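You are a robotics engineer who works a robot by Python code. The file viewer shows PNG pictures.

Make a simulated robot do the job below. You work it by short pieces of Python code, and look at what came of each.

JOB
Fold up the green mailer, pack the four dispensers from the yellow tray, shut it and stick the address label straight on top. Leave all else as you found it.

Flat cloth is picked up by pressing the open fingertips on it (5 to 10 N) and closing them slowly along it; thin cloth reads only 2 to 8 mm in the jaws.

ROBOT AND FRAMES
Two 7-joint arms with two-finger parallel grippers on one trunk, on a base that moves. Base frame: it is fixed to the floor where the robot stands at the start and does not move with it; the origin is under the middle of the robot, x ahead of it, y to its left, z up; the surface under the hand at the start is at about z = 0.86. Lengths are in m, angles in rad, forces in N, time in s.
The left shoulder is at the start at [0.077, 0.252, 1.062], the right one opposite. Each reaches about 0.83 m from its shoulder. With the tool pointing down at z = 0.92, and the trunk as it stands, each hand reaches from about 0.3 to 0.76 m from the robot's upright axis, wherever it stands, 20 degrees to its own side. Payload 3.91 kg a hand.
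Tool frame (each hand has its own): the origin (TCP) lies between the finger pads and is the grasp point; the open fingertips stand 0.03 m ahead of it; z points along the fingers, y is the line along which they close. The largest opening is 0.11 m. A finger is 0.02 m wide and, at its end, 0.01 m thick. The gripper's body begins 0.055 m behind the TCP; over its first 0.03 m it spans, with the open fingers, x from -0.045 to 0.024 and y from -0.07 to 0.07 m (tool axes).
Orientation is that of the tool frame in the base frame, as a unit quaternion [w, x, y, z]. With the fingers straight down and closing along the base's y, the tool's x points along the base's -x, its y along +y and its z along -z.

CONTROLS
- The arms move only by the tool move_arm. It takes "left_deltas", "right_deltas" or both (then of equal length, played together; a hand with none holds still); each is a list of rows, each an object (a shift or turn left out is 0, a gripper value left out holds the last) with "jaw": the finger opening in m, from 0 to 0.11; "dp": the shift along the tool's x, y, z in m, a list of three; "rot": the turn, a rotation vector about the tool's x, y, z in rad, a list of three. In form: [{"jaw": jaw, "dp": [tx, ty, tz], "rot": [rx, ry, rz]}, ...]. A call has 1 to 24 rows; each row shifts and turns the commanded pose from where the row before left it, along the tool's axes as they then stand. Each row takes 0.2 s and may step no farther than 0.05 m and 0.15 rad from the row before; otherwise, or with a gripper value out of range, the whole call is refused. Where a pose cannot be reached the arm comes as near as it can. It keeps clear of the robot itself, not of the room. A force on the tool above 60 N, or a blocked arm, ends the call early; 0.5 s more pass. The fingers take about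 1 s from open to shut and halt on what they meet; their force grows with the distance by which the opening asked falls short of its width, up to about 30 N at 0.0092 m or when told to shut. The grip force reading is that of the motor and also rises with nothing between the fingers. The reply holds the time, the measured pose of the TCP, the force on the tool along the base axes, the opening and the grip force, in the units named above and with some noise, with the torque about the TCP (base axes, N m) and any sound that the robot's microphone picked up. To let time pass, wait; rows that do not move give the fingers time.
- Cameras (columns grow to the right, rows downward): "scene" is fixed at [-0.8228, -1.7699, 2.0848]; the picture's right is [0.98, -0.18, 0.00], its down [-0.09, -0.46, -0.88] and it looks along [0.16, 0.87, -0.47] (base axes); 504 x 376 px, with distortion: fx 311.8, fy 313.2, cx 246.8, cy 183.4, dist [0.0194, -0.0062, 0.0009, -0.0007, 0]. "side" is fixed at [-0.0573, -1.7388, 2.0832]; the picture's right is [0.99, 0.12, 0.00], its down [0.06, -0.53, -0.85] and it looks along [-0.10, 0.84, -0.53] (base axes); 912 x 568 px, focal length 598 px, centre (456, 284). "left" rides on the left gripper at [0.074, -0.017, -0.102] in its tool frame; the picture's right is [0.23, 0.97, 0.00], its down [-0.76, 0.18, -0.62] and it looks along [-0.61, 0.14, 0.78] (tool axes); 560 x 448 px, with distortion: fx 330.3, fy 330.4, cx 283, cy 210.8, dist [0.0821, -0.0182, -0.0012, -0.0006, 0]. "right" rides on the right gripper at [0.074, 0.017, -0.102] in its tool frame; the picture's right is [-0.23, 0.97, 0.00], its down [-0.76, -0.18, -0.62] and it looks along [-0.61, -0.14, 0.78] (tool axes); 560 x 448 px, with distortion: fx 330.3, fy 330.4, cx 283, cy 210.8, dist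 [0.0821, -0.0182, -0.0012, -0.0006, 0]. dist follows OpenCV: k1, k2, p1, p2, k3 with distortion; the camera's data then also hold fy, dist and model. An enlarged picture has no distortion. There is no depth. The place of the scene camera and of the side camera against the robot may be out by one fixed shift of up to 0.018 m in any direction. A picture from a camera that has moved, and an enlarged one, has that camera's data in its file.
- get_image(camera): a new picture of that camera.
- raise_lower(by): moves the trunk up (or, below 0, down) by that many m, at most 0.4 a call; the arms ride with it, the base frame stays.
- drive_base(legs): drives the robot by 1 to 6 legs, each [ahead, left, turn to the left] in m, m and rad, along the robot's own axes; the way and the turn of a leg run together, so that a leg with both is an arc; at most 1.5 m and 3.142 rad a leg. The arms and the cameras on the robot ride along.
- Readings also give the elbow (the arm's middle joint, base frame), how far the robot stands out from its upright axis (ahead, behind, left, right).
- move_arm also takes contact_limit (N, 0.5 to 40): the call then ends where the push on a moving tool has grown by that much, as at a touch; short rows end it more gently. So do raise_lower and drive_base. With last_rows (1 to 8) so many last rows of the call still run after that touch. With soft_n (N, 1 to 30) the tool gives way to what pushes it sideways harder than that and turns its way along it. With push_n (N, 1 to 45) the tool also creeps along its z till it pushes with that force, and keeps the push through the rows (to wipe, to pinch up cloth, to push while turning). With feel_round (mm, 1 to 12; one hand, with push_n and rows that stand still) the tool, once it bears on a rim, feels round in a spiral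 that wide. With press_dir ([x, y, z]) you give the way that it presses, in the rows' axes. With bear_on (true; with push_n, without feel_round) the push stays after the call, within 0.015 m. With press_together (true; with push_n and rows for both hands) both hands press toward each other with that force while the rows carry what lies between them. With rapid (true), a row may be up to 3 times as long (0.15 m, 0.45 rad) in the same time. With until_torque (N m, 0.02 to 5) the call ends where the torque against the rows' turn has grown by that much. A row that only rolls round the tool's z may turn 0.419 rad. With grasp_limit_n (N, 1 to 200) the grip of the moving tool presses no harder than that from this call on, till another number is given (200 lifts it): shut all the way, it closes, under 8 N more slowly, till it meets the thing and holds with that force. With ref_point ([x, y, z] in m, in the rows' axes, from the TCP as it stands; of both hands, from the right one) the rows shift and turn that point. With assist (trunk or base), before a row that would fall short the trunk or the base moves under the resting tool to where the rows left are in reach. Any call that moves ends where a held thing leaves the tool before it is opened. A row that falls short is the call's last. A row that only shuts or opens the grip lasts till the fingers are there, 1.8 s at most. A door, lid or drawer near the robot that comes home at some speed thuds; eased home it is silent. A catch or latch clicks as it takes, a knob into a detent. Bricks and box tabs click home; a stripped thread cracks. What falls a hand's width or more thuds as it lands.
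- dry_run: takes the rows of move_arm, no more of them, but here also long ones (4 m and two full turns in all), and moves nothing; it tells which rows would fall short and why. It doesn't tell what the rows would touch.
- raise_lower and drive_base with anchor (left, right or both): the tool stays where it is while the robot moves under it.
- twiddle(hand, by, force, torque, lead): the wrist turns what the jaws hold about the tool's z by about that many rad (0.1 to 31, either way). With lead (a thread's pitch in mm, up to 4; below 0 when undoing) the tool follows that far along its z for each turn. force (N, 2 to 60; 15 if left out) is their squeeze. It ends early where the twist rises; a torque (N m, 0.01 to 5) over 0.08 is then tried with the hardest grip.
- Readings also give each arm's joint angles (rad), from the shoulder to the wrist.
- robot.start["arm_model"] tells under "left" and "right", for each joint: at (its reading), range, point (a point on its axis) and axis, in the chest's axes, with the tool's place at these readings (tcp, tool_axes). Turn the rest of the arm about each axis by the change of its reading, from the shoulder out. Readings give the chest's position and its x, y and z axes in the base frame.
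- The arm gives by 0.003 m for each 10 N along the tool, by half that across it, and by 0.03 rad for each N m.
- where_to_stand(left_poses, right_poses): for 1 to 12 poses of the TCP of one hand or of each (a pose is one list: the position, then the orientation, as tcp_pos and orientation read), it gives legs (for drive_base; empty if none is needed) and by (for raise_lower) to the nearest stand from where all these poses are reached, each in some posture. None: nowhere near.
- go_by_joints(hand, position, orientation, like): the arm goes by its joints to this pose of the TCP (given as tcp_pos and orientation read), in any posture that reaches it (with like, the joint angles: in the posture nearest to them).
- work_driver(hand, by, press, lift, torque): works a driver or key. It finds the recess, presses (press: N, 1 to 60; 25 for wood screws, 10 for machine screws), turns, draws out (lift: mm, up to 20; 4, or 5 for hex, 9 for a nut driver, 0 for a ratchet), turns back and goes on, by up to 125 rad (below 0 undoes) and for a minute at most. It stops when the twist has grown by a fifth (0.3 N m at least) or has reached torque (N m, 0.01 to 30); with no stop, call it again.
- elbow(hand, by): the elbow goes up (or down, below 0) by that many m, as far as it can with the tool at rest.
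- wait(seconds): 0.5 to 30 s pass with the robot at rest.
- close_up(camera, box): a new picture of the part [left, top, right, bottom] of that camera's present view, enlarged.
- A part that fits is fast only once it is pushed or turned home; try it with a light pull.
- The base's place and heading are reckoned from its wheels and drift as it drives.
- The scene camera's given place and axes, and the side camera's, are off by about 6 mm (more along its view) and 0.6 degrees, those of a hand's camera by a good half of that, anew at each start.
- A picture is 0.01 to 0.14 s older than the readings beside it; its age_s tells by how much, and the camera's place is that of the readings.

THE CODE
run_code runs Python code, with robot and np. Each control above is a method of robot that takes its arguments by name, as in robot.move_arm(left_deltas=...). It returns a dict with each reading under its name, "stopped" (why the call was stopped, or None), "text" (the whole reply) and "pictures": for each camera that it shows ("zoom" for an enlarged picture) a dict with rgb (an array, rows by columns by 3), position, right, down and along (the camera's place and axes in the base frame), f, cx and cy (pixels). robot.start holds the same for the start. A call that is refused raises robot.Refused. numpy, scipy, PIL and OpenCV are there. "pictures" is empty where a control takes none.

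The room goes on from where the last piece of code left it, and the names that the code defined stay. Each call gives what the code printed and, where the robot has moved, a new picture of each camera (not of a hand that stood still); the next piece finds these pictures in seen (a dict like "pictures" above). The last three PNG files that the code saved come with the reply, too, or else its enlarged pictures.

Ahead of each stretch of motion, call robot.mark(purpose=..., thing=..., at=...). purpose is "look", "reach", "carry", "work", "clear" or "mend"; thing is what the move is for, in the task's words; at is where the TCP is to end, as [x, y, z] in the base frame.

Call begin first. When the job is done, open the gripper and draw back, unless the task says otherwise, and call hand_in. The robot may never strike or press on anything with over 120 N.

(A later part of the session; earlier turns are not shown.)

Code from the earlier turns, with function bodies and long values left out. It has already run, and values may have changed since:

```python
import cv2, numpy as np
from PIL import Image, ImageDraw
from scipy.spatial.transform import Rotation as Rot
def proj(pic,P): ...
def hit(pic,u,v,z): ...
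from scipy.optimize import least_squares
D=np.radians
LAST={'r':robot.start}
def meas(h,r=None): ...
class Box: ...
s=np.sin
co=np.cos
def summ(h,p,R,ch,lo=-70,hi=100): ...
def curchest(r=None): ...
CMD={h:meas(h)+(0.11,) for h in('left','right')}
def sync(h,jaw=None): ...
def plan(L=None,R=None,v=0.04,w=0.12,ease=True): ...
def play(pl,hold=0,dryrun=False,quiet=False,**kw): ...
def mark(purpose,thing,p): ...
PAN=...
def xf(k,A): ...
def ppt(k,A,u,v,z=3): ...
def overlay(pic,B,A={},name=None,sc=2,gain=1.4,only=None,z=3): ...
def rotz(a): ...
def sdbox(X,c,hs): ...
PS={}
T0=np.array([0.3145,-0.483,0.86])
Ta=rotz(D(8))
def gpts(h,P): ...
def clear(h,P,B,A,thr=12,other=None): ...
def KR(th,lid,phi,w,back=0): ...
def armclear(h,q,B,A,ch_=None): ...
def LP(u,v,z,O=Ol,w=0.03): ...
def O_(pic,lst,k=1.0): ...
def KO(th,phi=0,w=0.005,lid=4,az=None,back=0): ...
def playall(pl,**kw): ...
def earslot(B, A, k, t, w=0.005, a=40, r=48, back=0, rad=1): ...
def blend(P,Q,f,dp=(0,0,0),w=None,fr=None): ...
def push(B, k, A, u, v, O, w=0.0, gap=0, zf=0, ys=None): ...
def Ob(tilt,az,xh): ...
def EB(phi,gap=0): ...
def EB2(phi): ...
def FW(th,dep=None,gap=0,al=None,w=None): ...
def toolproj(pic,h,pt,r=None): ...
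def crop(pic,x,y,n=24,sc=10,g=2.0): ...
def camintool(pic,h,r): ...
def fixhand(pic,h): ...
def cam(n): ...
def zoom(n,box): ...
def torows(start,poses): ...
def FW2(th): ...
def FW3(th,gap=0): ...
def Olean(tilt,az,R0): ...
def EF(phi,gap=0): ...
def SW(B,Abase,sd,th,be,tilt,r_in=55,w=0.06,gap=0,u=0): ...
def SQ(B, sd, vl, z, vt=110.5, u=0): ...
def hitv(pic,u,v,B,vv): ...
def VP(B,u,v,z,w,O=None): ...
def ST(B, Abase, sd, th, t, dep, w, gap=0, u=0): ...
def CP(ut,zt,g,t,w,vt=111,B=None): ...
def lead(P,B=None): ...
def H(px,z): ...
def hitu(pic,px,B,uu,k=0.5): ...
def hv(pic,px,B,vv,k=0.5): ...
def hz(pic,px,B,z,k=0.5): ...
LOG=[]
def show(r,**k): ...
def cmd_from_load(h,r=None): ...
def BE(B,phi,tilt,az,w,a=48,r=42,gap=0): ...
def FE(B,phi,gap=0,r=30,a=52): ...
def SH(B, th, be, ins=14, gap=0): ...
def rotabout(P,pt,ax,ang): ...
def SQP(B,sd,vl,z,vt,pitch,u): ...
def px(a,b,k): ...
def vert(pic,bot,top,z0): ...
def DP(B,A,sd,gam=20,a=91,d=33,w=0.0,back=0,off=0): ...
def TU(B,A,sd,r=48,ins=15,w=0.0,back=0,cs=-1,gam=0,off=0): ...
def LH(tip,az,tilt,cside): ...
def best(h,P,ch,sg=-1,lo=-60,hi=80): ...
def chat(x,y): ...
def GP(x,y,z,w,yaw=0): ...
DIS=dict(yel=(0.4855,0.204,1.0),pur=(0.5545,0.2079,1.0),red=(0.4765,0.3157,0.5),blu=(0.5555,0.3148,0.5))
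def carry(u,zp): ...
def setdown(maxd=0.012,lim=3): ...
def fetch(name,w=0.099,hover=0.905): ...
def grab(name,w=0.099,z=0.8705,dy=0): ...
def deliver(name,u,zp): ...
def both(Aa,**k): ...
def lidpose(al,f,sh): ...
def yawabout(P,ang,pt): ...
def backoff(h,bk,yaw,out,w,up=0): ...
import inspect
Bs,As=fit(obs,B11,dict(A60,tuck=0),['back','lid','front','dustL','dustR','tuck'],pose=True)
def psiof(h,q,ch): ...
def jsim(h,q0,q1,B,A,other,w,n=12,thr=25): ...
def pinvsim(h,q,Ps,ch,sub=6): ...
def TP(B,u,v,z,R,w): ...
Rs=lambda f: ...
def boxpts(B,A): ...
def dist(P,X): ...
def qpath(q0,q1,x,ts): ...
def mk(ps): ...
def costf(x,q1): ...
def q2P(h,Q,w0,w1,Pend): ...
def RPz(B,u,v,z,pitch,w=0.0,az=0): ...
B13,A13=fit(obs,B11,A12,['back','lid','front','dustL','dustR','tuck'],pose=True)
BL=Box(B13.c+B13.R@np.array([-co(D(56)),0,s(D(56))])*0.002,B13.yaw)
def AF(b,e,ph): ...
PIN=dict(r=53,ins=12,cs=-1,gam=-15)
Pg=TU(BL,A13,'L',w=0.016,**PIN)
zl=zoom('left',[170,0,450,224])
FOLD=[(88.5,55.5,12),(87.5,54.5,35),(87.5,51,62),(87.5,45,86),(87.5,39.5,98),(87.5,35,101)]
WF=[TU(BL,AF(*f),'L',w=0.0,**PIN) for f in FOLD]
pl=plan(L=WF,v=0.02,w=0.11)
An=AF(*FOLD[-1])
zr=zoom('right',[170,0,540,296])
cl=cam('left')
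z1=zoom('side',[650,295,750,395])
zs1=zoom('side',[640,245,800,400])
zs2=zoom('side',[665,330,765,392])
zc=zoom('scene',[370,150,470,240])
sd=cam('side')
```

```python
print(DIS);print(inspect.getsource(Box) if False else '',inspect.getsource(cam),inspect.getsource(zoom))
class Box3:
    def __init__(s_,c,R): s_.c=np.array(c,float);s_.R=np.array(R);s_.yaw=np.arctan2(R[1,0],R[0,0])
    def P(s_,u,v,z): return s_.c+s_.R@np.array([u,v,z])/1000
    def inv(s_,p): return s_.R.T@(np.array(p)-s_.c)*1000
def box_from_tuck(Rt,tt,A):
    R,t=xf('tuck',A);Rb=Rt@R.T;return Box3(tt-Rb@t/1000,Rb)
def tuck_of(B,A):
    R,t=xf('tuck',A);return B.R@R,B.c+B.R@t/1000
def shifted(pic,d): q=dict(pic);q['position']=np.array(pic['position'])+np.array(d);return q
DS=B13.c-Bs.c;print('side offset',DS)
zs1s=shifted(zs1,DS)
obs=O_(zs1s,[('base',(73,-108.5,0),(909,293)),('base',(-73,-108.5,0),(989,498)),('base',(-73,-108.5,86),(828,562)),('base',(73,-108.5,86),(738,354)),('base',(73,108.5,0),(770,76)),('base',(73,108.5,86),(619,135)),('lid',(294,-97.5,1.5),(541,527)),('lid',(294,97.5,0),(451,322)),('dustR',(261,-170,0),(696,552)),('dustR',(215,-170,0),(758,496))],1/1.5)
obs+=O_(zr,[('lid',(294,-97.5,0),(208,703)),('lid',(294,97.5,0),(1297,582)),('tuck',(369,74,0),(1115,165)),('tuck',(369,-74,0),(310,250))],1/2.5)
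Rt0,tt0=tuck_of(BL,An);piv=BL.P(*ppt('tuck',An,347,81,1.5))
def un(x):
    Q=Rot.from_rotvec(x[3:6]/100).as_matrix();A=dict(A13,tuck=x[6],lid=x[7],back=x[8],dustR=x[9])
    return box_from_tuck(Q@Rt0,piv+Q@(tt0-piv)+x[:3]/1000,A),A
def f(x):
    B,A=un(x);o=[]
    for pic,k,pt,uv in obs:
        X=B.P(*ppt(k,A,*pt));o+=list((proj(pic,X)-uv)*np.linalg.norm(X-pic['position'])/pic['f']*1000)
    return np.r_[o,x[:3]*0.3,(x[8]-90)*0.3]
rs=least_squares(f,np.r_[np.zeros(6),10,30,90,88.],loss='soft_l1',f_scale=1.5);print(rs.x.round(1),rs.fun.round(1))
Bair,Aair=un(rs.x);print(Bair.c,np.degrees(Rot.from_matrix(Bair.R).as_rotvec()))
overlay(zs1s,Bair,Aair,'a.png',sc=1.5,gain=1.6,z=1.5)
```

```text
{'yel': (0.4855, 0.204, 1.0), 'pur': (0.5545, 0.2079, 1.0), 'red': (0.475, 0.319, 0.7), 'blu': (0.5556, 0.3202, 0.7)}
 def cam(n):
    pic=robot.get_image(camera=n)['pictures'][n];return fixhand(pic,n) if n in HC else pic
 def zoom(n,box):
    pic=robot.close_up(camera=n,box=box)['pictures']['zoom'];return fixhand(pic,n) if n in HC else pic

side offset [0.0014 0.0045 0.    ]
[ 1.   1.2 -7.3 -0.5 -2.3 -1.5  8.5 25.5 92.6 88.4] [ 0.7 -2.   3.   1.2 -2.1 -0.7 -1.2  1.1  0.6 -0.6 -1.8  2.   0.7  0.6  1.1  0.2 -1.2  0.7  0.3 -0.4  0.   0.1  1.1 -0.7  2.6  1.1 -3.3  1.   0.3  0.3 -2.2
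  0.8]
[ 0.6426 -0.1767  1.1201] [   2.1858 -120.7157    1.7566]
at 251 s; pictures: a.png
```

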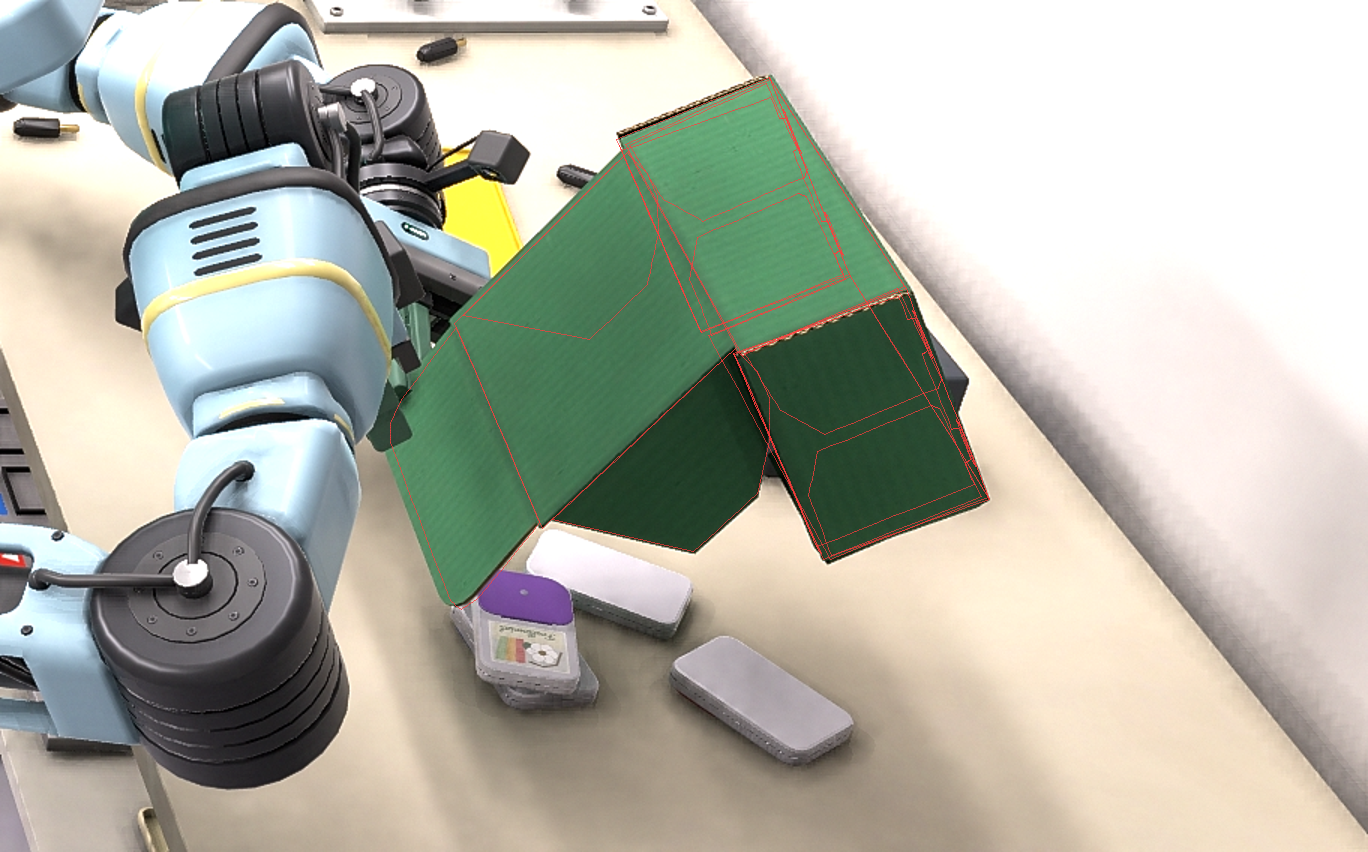

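```python
Rt,tt=tuck_of(Bair,Aair);pL,RL_=meas('left')
print('tip in tuck frame',Rt.T@(pL+RL_[:,2]*0.03-tt)*1000,(Rt.T@RL_).round(3))
zs2s=shifted(zs2,DS)
def quad(pic,cs,z,k):
    X=np.array([hit(pic,(a+0.5)/k-0.5,(b+0.5)/k-0.5,0.8595+z) for a,b in cs]);e=np.roll(X,-1,0)-X
    print(X.mean(0).round(4),'sides',(np.linalg.norm(e,axis=1)*1000).round(1),'dirs',np.degrees(np.arctan2(e[:,1],e[:,0])).round(1));return X
quad(zs2s,[(712,490),(856,412),(1185,630),(1040,720)],0.016,1.5)
quad(zs2s,[(348,258),(410,148),(785,285),(722,398)],0.016,1.5)
quad(zs2s,[(235,500),(222,250),(468,280),(495,530)],0.031,1.5)
quad(zs2s,[(310,570),(165,345),(400,320),(548,545)],0.016,1.5)
zl=zoom('left',[0,0,280,224]);Image.fromarray(zl['rgb']).resize((1120,896),Image.BICUBIC).save('b.png')
print([l for l in LOG if 'finger_gap' in l][:0]);print(len(LOG))
import re
for l in LOG: 
    m=re.findall(r'finger_gap[^0-9]*([0-9.]+)',l);print(m,end=' ')
```

```text
tip in tuck frame [342.2389  81.5728  -1.0487] [[-0.964 -0.021  0.264]
 [-0.264 -0.015 -0.965]
 [ 0.024 -1.     0.009]]
[ 0.628  -0.2264  0.8755] sides [51.5 87.7 53.4 89.1] dirs [  39.3  -53.  -139.3  125.8]
[ 0.5671 -0.1286  0.8755] sides [51.4 87.9 51.5 86.5] dirs [  62.4  -30.  -119.2  149.9]
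[ 0.5017 -0.1983  0.8905] sides [93.6 54.8 92.5 55.7] dirs [ 80.8  -5.  -98.7 176.1]
[ 0.5046 -0.1996  0.8755] sides [80.2 58.6 80.8 57.2] dirs [ 102.2   15.8  -78.8 -164.6]
[]
37
['0.0023', '0.0146'] ['0.0023', '0.0094'] ['0.0319', '0.0093'] ['0.0', '0.0093'] ['0.0', '0.0093'] ['0.0', '0.0093'] ['0.0639', '0.0093'] ['0.0596', '0.0093'] ['0.0326', '0.0093'] ['0.013', '0.0093'] ['0.0089', '0.0093'] ['0.0097', '0.0093'] ['0.1022', '0.0093'] ['0.1022', '0.0093'] ['0.1021', '0.0093'] ['0.0883', '0.0281'] ['0.0883', '0.0281'] ['0.0883', '0.0281'] ['0.099', '0.0281'] ['0.0878', '0.0281'] ['0.0878', '0.0281'] ['0.0988', '0.0281'] ['0.0878', '0.0281'] ['0.0878', '0.0281'] ['0.0991', '0.0281'] ['0.0881', '0.0281'] ['0.0874', '0.0281'] ['0.0305', '0.0281'] ['0.0158', '0.0204'] ['0.0024', '0.0023'] ['0.0025', '0.0026'] ['0.0025', '0.0026'] ['0.0219', '0.0217'] ['0.0219', '0.0217'] ['0.0297', '0.0'] ['0.0021', '0.0'] ['0.0021', '0.0']
at 251 s; pictures: b.png
```

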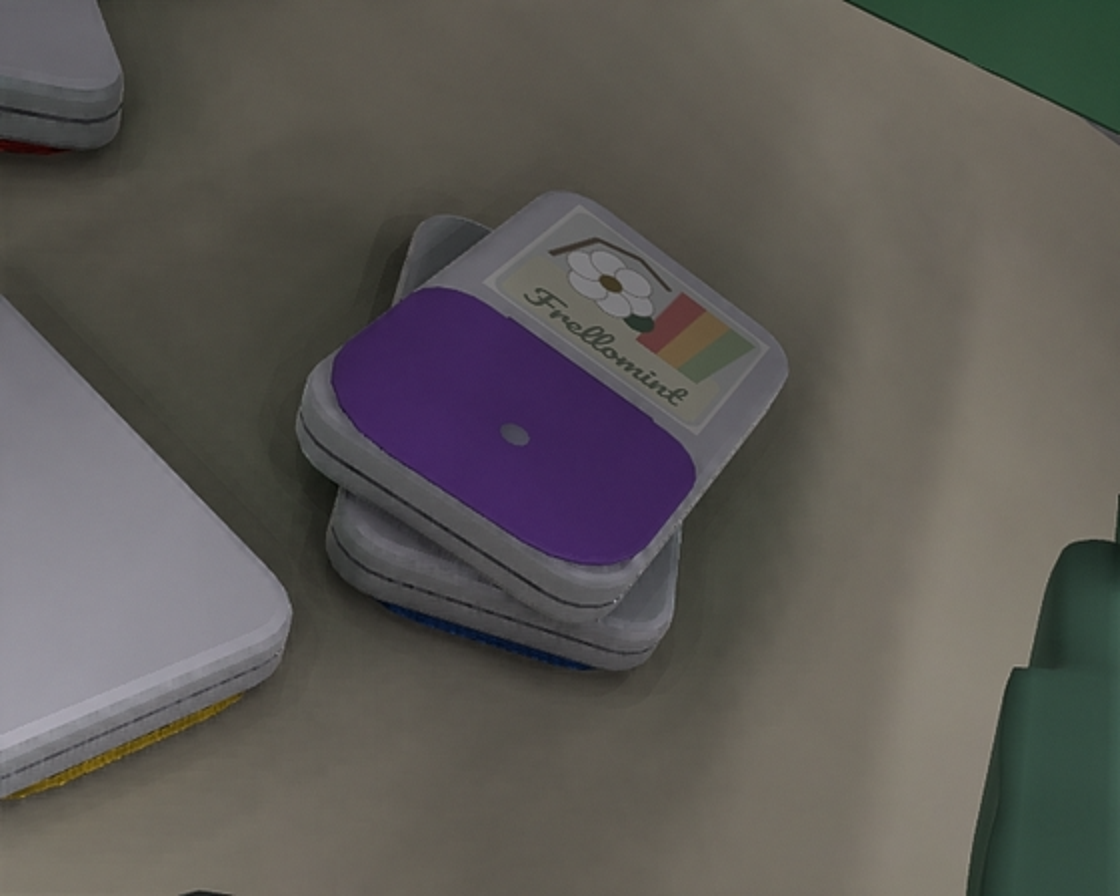

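```python
ch=curchest();DRV=0.10
chn=dict(p=ch['p']+np.array([DRV,0,0]),R=ch['R'])
pL,RL_=meas('left');Rt,tt=tuck_of(Bair,Aair)
GRt=RL_.T@Rt;Gt=RL_.T@(tt-pL)   # tuck frame in the left tool frame
def LT(B,A,w=0.0):
    Rt,tt=tuck_of(B,A);R=Rt@GRt.T;return (tt-R@Gt,R,w)
def BofL(P,A): return box_from_tuck(P[1]@GRt,P[0]+P[1]@Gt,A)
def AF(b,e,ph,fr=87.6): return dict(A13,back=b,lid=180-b-e,tuck=ph,dustL=88.5,dustR=88.5,front=fr)
Bw=Box([0,0,0.8595],0.0)
def GP(c,az,pitch,z,w,off=0):
    # right hand, jaws across the dispenser's length; z = height of the lowest fingertip corner
    a=np.array([co(D(az)),s(D(az))]);p=(np.array(c[:2])+a*off/1000)*1000
    return RPz(Bw,p[0],p[1],z+10*co(D(pitch)),pitch,w,az)
YEL=(0.5671,-0.1286,60.5);RED=(0.628,-0.2264,37.5);STK=(0.503,-0.199,3)
Bset=Box([0.650,-0.195,0.8595],D(12));A65=AF(90,65,0)
for nm,P in(('yel',GP(YEL,YEL[2],62,2,0.102,3)),('red',GP(RED,RED[2],62,2,0.102,3)),('stk',GP(STK,STK[2],70,2,0.108,10))):
    print(nm,P[0].round(3),clear('right',P,Bset,A65,25) if nm=='stk' else '',summ('right',P[0],P[1],chn))
for u,pt in((44,60),(44,64),(-5,66),(-5,70)):
    P=RPz(Bset,u,0,5+10*co(D(pt)),pt,0.099);print(u,pt,clear('right',P,Bset,A65,25,LT(Bset,A65)),summ('right',P[0],P[1],chn))
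for nm,B,A in(('set',Bset,A65),('hold',Box([0.55,0.06,0.9645],D(8)),A65),('low',Bset,AF(87.5,36,0)),('ins',Bset,AF(87.5,29,100))):
    P=LT(B,A);print(nm,P[0].round(3),summ('left',P[0],P[1],chn))
```

```text
yel [ 0.562 -0.138  0.893]  
    q6+1 psi [(-70, -65), (-15, 25), (55, 65)] best 59 m=0.08 [ 2.76  0.   -2.48  1.54 -0.51  0.43  2.83]
    q6-1 psi [(-70, 65)] best 0 m=0.71 [ 2.14  0.31 -1.57  1.54  1.49 -1.09  0.19]
red [ 0.619 -0.233  0.893]  
    q6+1 psi [(-50, 55)] best 14 m=0.33 [ 2.33  0.43 -1.85  1.51 -1.6   0.94 -2.67]
    q6-1 psi [(-70, 55)] best 0 m=0.82 [ 2.14  0.45 -1.57  1.51  1.37 -1.13  0.44]
stk [ 0.503 -0.199  0.893] f+/table 2, f-/table 2 
    q6+1 psi [(-35, 65)] best 10 m=0.60 [ 2.3   0.34 -1.71  1.83 -1.79  1.4  -1.67]
    q6-1 psi [(-35, 65)] best 10 m=0.60 [ 2.3   0.34 -1.71  1.83  1.35 -1.4   1.47]
44 60 f+/base 2, f-/base 2, cam/front -7, f+/back 19, f-/back 19, body/lid 18, wrist/lid 23, wrist/tuck 24, f+/table 5, f-/table 5, hands 38 
    q6+1 psi [(-65, 60)] best 0 m=0.58 [ 2.14  0.18 -1.57  1.17 -1.95  1.21 -2.29]
    q6-1 psi [(-70, 60)] best 0 m=0.58 [ 2.14  0.18 -1.57  1.17  1.19 -1.21  0.85]
44 64 f+/base 3, f-/base 3, cam/front -2, f+/back 19, f-/back 19, body/lid 12, wrist/lid 11, wrist/tuck 11, f+/table 5, f-/table 5, hands 32 
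    q6+1 psi [(-65, 60)] best 0 m=0.54 [ 2.15  0.13 -1.56  1.07 -1.87  1.25 -2.37]
    q6-1 psi [(-70, 60)] best 0 m=0.54 [ 2.15  0.13 -1.56  1.07  1.27 -1.25  0.78]
-5 66 f+/base 2, f-/base 2, body/front 10, f+/table 5, f-/table 5 
    q6+1 psi [(-65, 65)] best 0 m=0.65 [ 2.16  0.25 -1.56  1.34 -1.89  1.32 -2.22]
    q6-1 psi [(-70, 65)] best 0 m=0.65 [ 2.16  0.25 -1.56  1.34  1.26 -1.32  0.92]
-5 70 f+/base 2, f-/base 2, body/front 16, f+/table 5, f-/table 5 
    q6+1 psi [(-70, 65)] best 0 m=0.61 [ 2.16  0.21 -1.56  1.25 -1.81  1.36 -2.29]
    q6-1 psi [(-70, 65)] best 0 m=0.61 [ 2.16  0.21 -1.56  1.25  1.33 -1.36  0.85]
set [ 0.627 -0.087  1.107] 
    q6+1 psi [(-70, 50)] best -14 m=1.00 [ 1.97  0.61 -1.25  1.27 -0.03  0.85  1.16]
    q6-1 psi [(-70, -30), (0, 50)] best -59 m=0.68 [ 1.6   0.31 -0.43  1.27  2.18 -1.08 -1.48]
hold [0.534 0.169 1.212] 
    q6+1 psi [(-70, 65)] best -20 m=0.66 [ 2.09  1.08 -1.13  1.25  0.01  1.35  1.47]
    q6-1 psi [(-70, -40), (0, 65)] best -70 m=0.47 [ 1.67  0.67 -0.06  1.25  2.38 -1.54 -1.18]
low [ 0.562 -0.101  1.051] 
    q6+1 psi [(-70, 45)] best -29 m=1.00 [ 1.65  0.62 -0.91  1.52 -0.5   0.87  0.92]
    q6-1 psi [(-70, -25), (5, 15)] best -59 m=0.74 [ 1.41  0.34 -0.4   1.52  2.1  -1.14 -1.91]
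ins [ 0.568 -0.1    0.973] 
    q6+1 psi [(-70, 45)] best -45 m=0.90 [ 1.46  0.51 -0.62  1.62 -1.31  1.07 -0.43]
    q6-1 psi [(-70, 5), (25, 45)] best -14 m=0.53 [ 1.82  0.74 -1.21  1.62  2.34 -0.73  2.47]
at 251 s; pictures: none, as the robot has not moved
```

```python
mark('mend','green mailer',CMD['left'][0]+np.array([DRV,0,0]))
pL0,RL0=meas('left');pR0,RR0=meas('right');CL0=CMD['left'];CR0=CMD['right']
r=robot.drive_base(legs=[[DRV,0,0]]);LAST['r']=r;show(r)
sync('left',0.0);sync('right',0.0);ch=curchest();print(ch['p'],r['robot x, y, heading'])
pL,RL_=meas('left');Bair=BofL((pL,RL_,0),Aair)
zs1=zoom('side',[660,245,820,400]);overlay(shifted(zs1,DS),Bair,Aair,'a.png',sc=1.4,gain=1.6,z=1.5,only=['tuck','lid','back','outR','dustR'])
```

```text
t 252.9 stopped: None
  left [0.5408, -0.0781, 0.9808] [0.3, 0.0, 0.5] [0.08, 0.11, -0.04] 0.0021 30.1 [1.792, 0.763, -1.15, 1.585, -0.681, 0.965, -0.74]
  right [0.4784, -0.2489, 1.0734] [0.9, -0.6, 0.2] [-0.01, 0.04, 0.02] 0.0 22.0 [2.417, 0.529, -1.311, 1.979, 1.457, -1.667, 1.215]
[ 0.0441 -0.1697  1.0687] [-0.0196, -0.1652, -0.005]
at 253 s; pictures: scene, right, left, side, a.png
```

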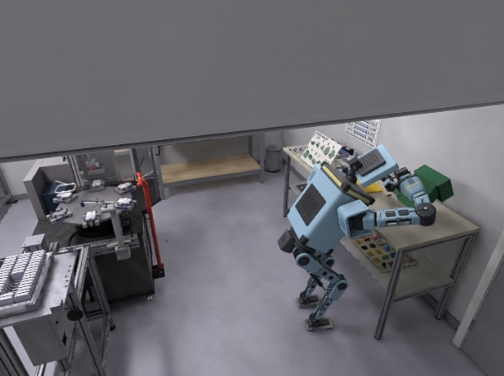

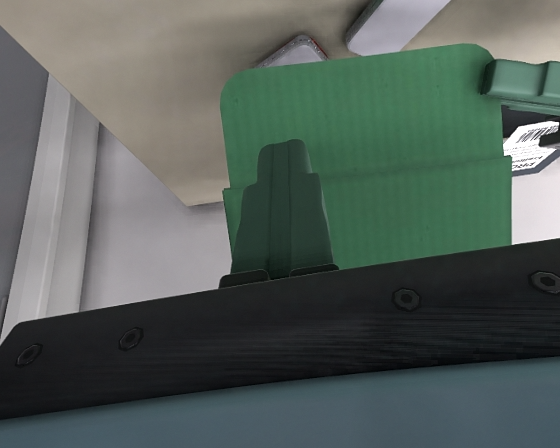

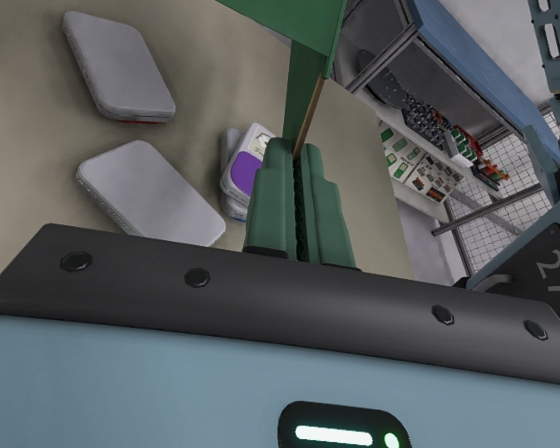

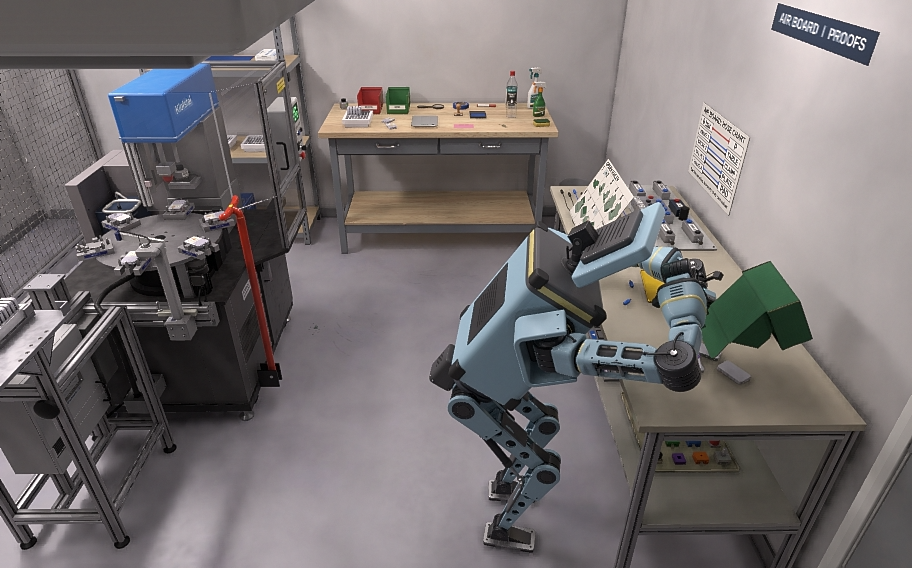

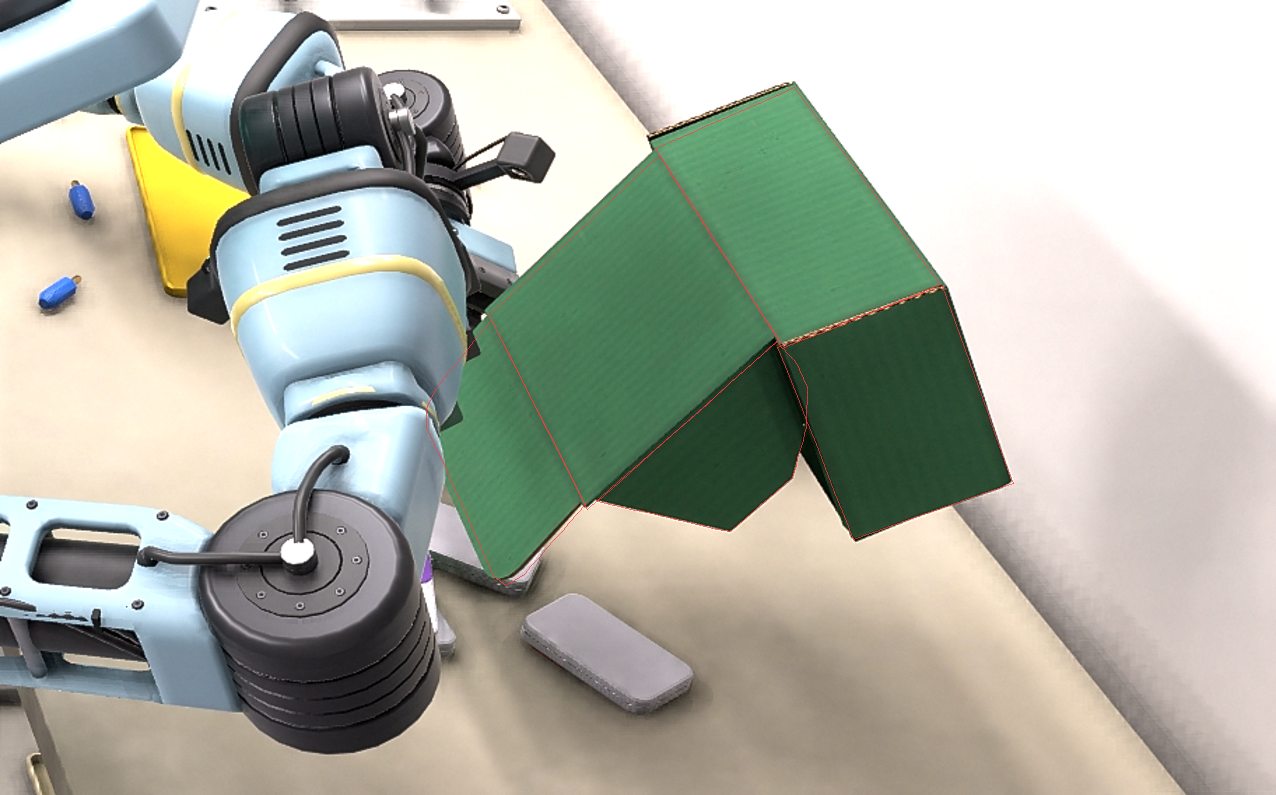

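```python
zl=zoom('left',[0,0,320,256]);I=Image.fromarray(np.clip(zl['rgb']*1.3,0,255).astype(np.uint8)).resize((1120,896),Image.BICUBIC)
def dispoly(c,z,L=90,W=53,rc=8):
    a=np.array([co(D(c[2])),s(D(c[2]))]);b=np.array([-a[1],a[0]]);P=[]
    for (sa,sb),t0 in(((1,1),0),((-1,1),90),((-1,-1),180),((1,-1),270)):
        for t in np.radians(t0+np.array([0,30,60,90])): P.append(np.array(c[:2])+(a*(sa*(W/2-rc)+rc*co(t))+b*(sb*(L/2-rc)+rc*s(t)))/1000)
    return np.c_[np.array(P),np.full(len(P),0.8595+z/1000)]
def drawdis(pic,items,name,sc=2,gain=1.3):
    I=Image.fromarray(np.clip(pic['rgb']*float(gain),0,255).astype(np.uint8));I=I.resize((int(I.width*sc),int(I.height*sc)),Image.BICUBIC);d=ImageDraw.Draw(I,'RGBA')
    for c,z in items:
        uv=(proj(pic,dispoly(c,z))+0.5)*sc-0.5;d.line([tuple(p) for p in uv]+[tuple(uv[0])],fill=(255,40,40,200))
    I.save(name)
drawdis(zl,[(YEL,9),(RED,9),((0.5017,-0.1983,-7),23),((0.504,-0.1996,13),9)],'b.png')
HOLD=[(np.array([0.738,0.066,0.897]),np.array([0.075,0.068,0.04]),rotz(D(9)))]
def obsd(X):
    return min(sdbox((X-c)@R*1000,np.zeros(3),hs*1000).min() for c,hs,R in HOLD)
def bpts(B,A): return np.vstack([B.c+((PS[k][::2]@xf(k,A)[0].T+xf(k,A)[1])/1000)@B.R.T for k in PAN])
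Bhold=Box([0.555,0.045,0.9645],D(8));PH=LT(Bhold,A65);P0=CMD['left']
WL=[blend(P0,PH,0.2,dp=(0,-0.02,0.035)),blend(P0,PH,0.5,dp=(0,-0.03,0.07)),blend(P0,PH,0.8,dp=(0,-0.012,0.04)),PH]
pl=plan(L=WL,v=0.035,w=0.12);n=len(pl['left'])
qs=pinvsim('left',np.array(r['left_joint angles']),pl['left'],ch)
for i,(P,q) in enumerate(zip(pl['left'],qs)):
    f=(i+1)/n;A=AF(91,62+3*f,8.5*(1-f**2));B=BofL(P,A);X=bpts(B,A);G=np.vstack(list(gpts('left',P).values()))
    print(P[0].round(3),'box zmin %.3f xmax %.3f holder %.0f hand-holder %.0f'%(X[:,2].min(),X[:,0].max(),obsd(X),obsd(G)),clear('right',CMD['right'],B,A,45,P),q.round(2))
print(play(pl,dryrun=True))
```

```text
[ 0.541 -0.075  0.991] box zmin 0.959 xmax 0.788 holder 98 hand-holder 74  [ 1.81  0.77 -1.15  1.58 -0.65  0.98 -0.68]
[ 0.541 -0.069  1.012] box zmin 0.982 xmax 0.794 holder 95 hand-holder 82  [ 1.85  0.77 -1.15  1.56 -0.6   1.02 -0.58]
[ 0.541 -0.063  1.033] box zmin 1.005 xmax 0.798 holder 92 hand-holder 92  [ 1.89  0.78 -1.16  1.54 -0.55  1.06 -0.47]
[ 0.541 -0.055  1.052] box zmin 1.014 xmax 0.798 holder 89 hand-holder 103 f+/tuck 32, f-/tuck 31 [ 1.92  0.78 -1.16  1.51 -0.5   1.09 -0.36]
[ 0.54  -0.048  1.072] box zmin 1.014 xmax 0.795 holder 85 hand-holder 115 f+/tuck 24, f-/tuck 24 [ 1.96  0.79 -1.16  1.49 -0.45  1.13 -0.25]
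[ 0.54  -0.039  1.091] box zmin 1.014 xmax 0.800 holder 84 hand-holder 128 f+/tuck 33, f-/tuck 35 [ 1.99  0.79 -1.17  1.47 -0.4   1.15 -0.14]
[ 0.54  -0.03   1.111] box zmin 1.008 xmax 0.807 holder 75 hand-holder 140  [ 2.02  0.8  -1.17  1.44 -0.35  1.18 -0.03]
[ 0.54 -0.02  1.13] box zmin 1.003 xmax 0.811 holder 67 hand-holder 152 body/tuck 44 [ 2.05  0.81 -1.18  1.42 -0.3   1.21  0.08]
[ 0.54  -0.009  1.147] box zmin 0.997 xmax 0.812 holder 60 hand-holder 163 body/tuck 41 [ 2.08  0.82 -1.18  1.39 -0.26  1.23  0.19]
[0.54  0.002 1.161] box zmin 0.990 xmax 0.810 holder 53 hand-holder 171  [ 2.1   0.83 -1.19  1.38 -0.21  1.24  0.3 ]
[0.54  0.014 1.171] box zmin 0.981 xmax 0.806 holder 44 hand-holder 177  [ 2.12  0.85 -1.2   1.36 -0.17  1.25  0.4 ]
[0.54  0.028 1.18 ] box zmin 0.973 xmax 0.798 holder 36 hand-holder 177  [ 2.13  0.87 -1.21  1.35 -0.13  1.27  0.5 ]
[0.54  0.042 1.188] box zmin 0.967 xmax 0.788 holder 30 hand-holder 173  [ 2.14  0.89 -1.22  1.34 -0.09  1.28  0.61]
[0.54  0.058 1.194] box zmin 0.962 xmax 0.775 holder 36 hand-holder 171  [ 2.15  0.92 -1.23  1.32 -0.05  1.29  0.71]
[0.54  0.073 1.2  ] box zmin 0.958 xmax 0.759 holder 44 hand-holder 171  [ 2.16  0.94 -1.25  1.31 -0.02  1.3   0.81]
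[0.54  0.088 1.204] box zmin 0.955 xmax 0.742 holder 48 hand-holder 172  [ 2.17  0.97 -1.26  1.3   0.02  1.3   0.92]
[0.54  0.103 1.207] box zmin 0.954 xmax 0.722 holder 49 hand-holder 175  [ 2.18  1.   -1.28  1.3   0.05  1.31  1.02]
[0.54  0.118 1.209] box zmin 0.955 xmax 0.701 holder 47 hand-holder 181  [ 2.19  1.02 -1.29  1.29  0.07  1.31  1.13]
[0.54  0.132 1.211] box zmin 0.958 xmax 0.678 holder 42 hand-holder 190  [ 2.2   1.05 -1.31  1.28  0.09  1.31  1.23]
[0.539 0.147 1.212] box zmin 0.964 xmax 0.654 holder 40 hand-holder 201  [ 2.21  1.08 -1.33  1.28  0.11  1.31  1.34]
[0.539 0.154 1.212] box zmin 0.966 xmax 0.644 holder 44 hand-holder 206  [ 2.22  1.09 -1.34  1.27  0.12  1.32  1.39]
every row is in reach
at 253 s; pictures: scene, side, b.png
```

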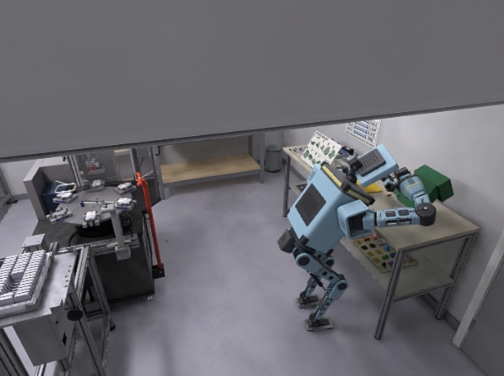

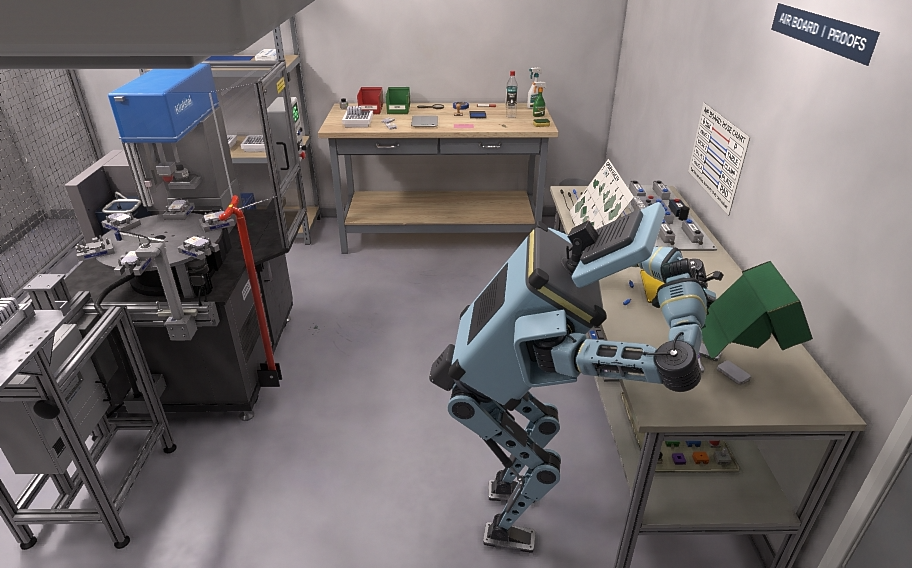

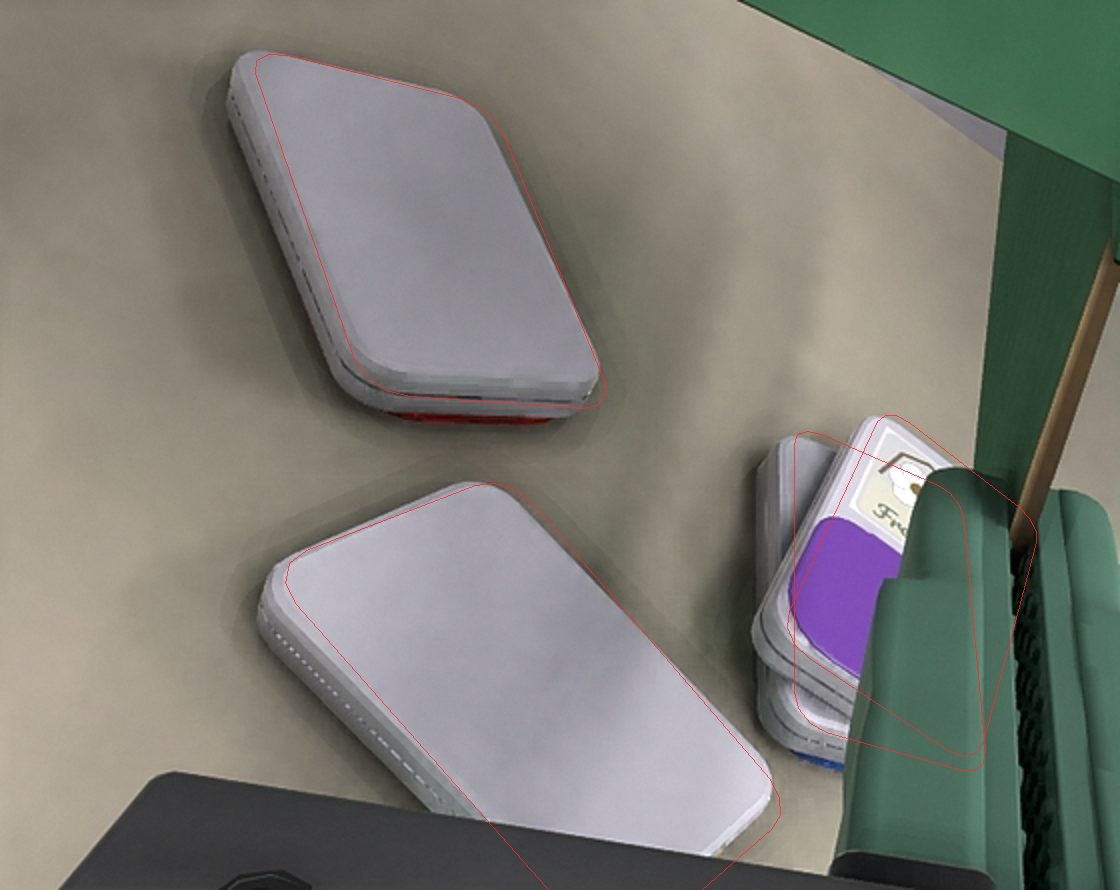

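```python
YEL=(0.5715,-0.1286,60.5);RED=(0.6325,-0.2264,37.5)
WL=[blend(P0,PH,0.2,dp=(0.012,-0.02,0.035)),blend(P0,PH,0.5,dp=(0.012,-0.03,0.078)),blend(P0,PH,0.8,dp=(0,-0.012,0.048)),PH]
pl=plan(L=WL,v=0.035,w=0.12);n=len(pl['left'])
Pg=GP(YEL,YEL[2],63,2,0.104,3);Ppre=(Pg[0]+np.array([0,0,0.045])-Pg[1][:,2]*0.012,Pg[1],0.104)
plR=plan(R=[blend(CMD['right'],Ppre,0.5,w=0.07),Ppre],v=0.035,w=0.12)['right'];m=len(plR);print(n,m)
N=24;pl={'left':pl['left']+[pl['left'][-1]]*(N-n),'right':[CMD['right']]*(N-m)+plR}
for i,(P,Q) in enumerate(zip(pl['left'],pl['right'])):
    f=min(1,(i+1)/n);A=AF(91,62+3*f,8.5*(1-f**2));B=BofL(P,A);X=bpts(B,A)
    print(i,Q[0].round(3),'zmin %.3f xmax %.3f holder %.0f'%(X[:,2].min(),X[:,0].max(),obsd(X)),clear('right',Q,B,A,45,P))
print(play(pl,dryrun=True))
```

```text
21 8
0 [ 0.478 -0.249  1.073] zmin 0.959 xmax 0.790 holder 98 
1 [ 0.478 -0.249  1.073] zmin 0.982 xmax 0.801 holder 96 
2 [ 0.478 -0.249  1.073] zmin 1.004 xmax 0.807 holder 93 
3 [ 0.478 -0.249  1.073] zmin 1.013 xmax 0.809 holder 89 f+/tuck 42, f-/tuck 41
4 [ 0.478 -0.249  1.073] zmin 1.015 xmax 0.807 holder 87 f+/tuck 36, f-/tuck 36
5 [ 0.478 -0.249  1.073] zmin 1.016 xmax 0.812 holder 86 f+/tuck 44
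6 [ 0.478 -0.249  1.073] zmin 1.012 xmax 0.819 holder 79 
7 [ 0.478 -0.249  1.073] zmin 1.008 xmax 0.823 holder 72 
8 [ 0.478 -0.249  1.073] zmin 1.004 xmax 0.824 holder 67 
9 [ 0.478 -0.249  1.073] zmin 0.998 xmax 0.822 holder 61 
10 [ 0.478 -0.249  1.073] zmin 0.989 xmax 0.817 holder 52 
11 [ 0.478 -0.249  1.073] zmin 0.982 xmax 0.808 holder 45 
12 [ 0.478 -0.249  1.073] zmin 0.976 xmax 0.795 holder 39 
13 [ 0.478 -0.249  1.073] zmin 0.972 xmax 0.779 holder 42 
14 [ 0.478 -0.249  1.073] zmin 0.968 xmax 0.761 holder 52 
15 [ 0.478 -0.249  1.073] zmin 0.964 xmax 0.742 holder 56 
16 [ 0.484 -0.241  1.064] zmin 0.961 xmax 0.722 holder 55 
17 [ 0.497 -0.226  1.047] zmin 0.960 xmax 0.701 holder 51 
18 [ 0.509 -0.211  1.029] zmin 0.961 xmax 0.678 holder 44 
19 [ 0.521 -0.196  1.011] zmin 0.964 xmax 0.654 holder 41 
20 [ 0.533 -0.181  0.993] zmin 0.966 xmax 0.644 holder 44 
21 [ 0.545 -0.165  0.975] zmin 0.966 xmax 0.644 holder 44 f+/base 45, body/front 39, body/earFR 40, f+/outR 45, body/outR 37, body/stripR 38, body/inR 44
22 [ 0.558 -0.15   0.957] zmin 0.966 xmax 0.644 holder 44 f+/base 35, f+/front 37, body/front 31, f+/earFR 39, body/earFR 32, f+/outR 35, body/outR 28, body/stripR 35, f+/inR 42, body/inR 34
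23 [ 0.564 -0.143  0.948] zmin 0.966 xmax 0.644 holder 44 f+/base 32, f+/front 34, body/front 28, f+/earFR 35, body/earFR 27, f+/outR 32, body/outR 24, body/stripR 34, f+/inR 39, body/inR 30
every row is in reach
at 253 s; pictures: scene, side
```

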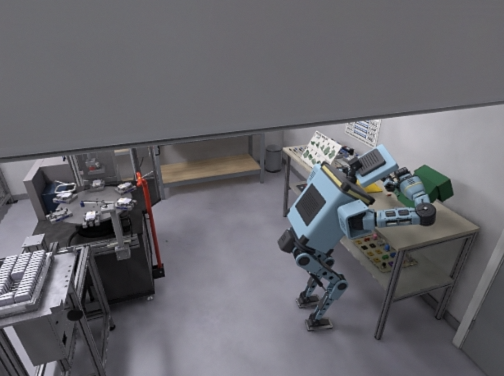

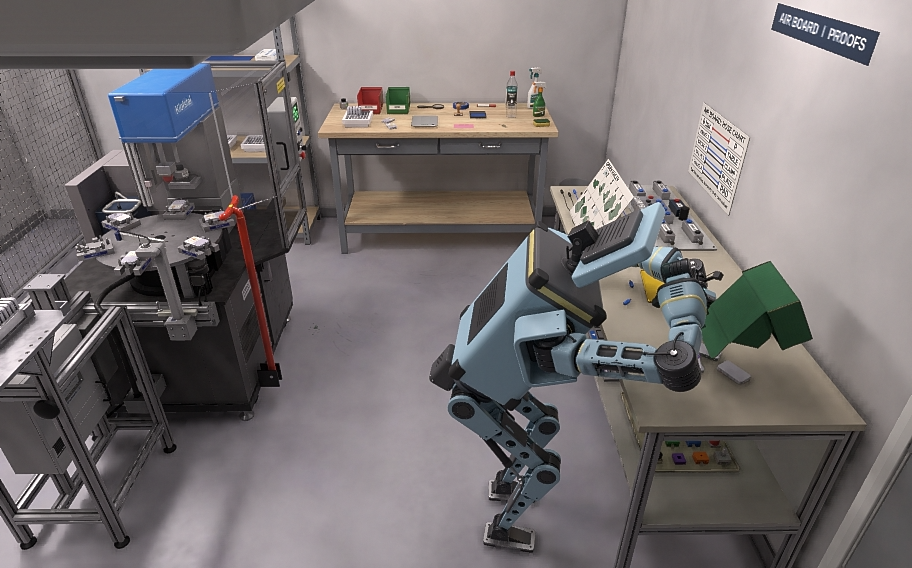

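```python
Bhold=Box([0.555,0.06,0.9645],D(8));PH=LT(Bhold,A65)
WL=[blend(P0,PH,0.2,dp=(0.012,-0.02,0.035)),blend(P0,PH,0.5,dp=(0.010,-0.034,0.078)),blend(P0,PH,0.8,dp=(0,-0.012,0.048)),PH]
plL=plan(L=WL,v=0.036,w=0.12)['left'];n=len(plL);assert n<=22
pl={'left':plL+[plL[-1]]*(N-n),'right':[CMD['right']]*(N-m)+plR}
mark('mend','green mailer',PH[0])
r=play(pl)
pL,RL_=meas('left');Bn=BofL((pL,RL_,0),A65)
zs1=zoom('side',[620,215,800,400]);overlay(shifted(zs1,DS),Bn,A65,'a.png',sc=1.6,gain=1.6,z=1.5,only=['tuck','lid','back','outR','dustR','front'])
zr=zoom('right',[60,0,460,320]);drawdis(zr,[(YEL,9),(RED,9)],'b.png')
```

```text
t 258.2 stopped: None
  left [0.5377, 0.171, 1.2122] [-0.1, -0.4, -0.9] [0.07, 0.01, 0.0] 0.0021 30.1 [2.215, 1.087, -1.333, 1.223, 0.115, 1.363, 1.4]
  right [0.5649, -0.1445, 0.9484] [0.1, -1.6, 0.4] [0.01, 0.01, 0.02] 0.1036 0.1 [2.122, 0.295, -1.372, 1.506, 1.477, -1.299, 0.147]
  >> left joints allow a turn about the tool's z of: [5.061, -1.745] | right joints allow a turn about the tool's z of: [2.793, -3.142]
  err left [-1.7  1.6  0.5] [-0.1 -0.3  0.1]
  err right [ 1.3 -1.9 -0.1] [-0.   0.   0.2]
at 258 s; pictures: scene, right, left, side, a.png, b.png
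```

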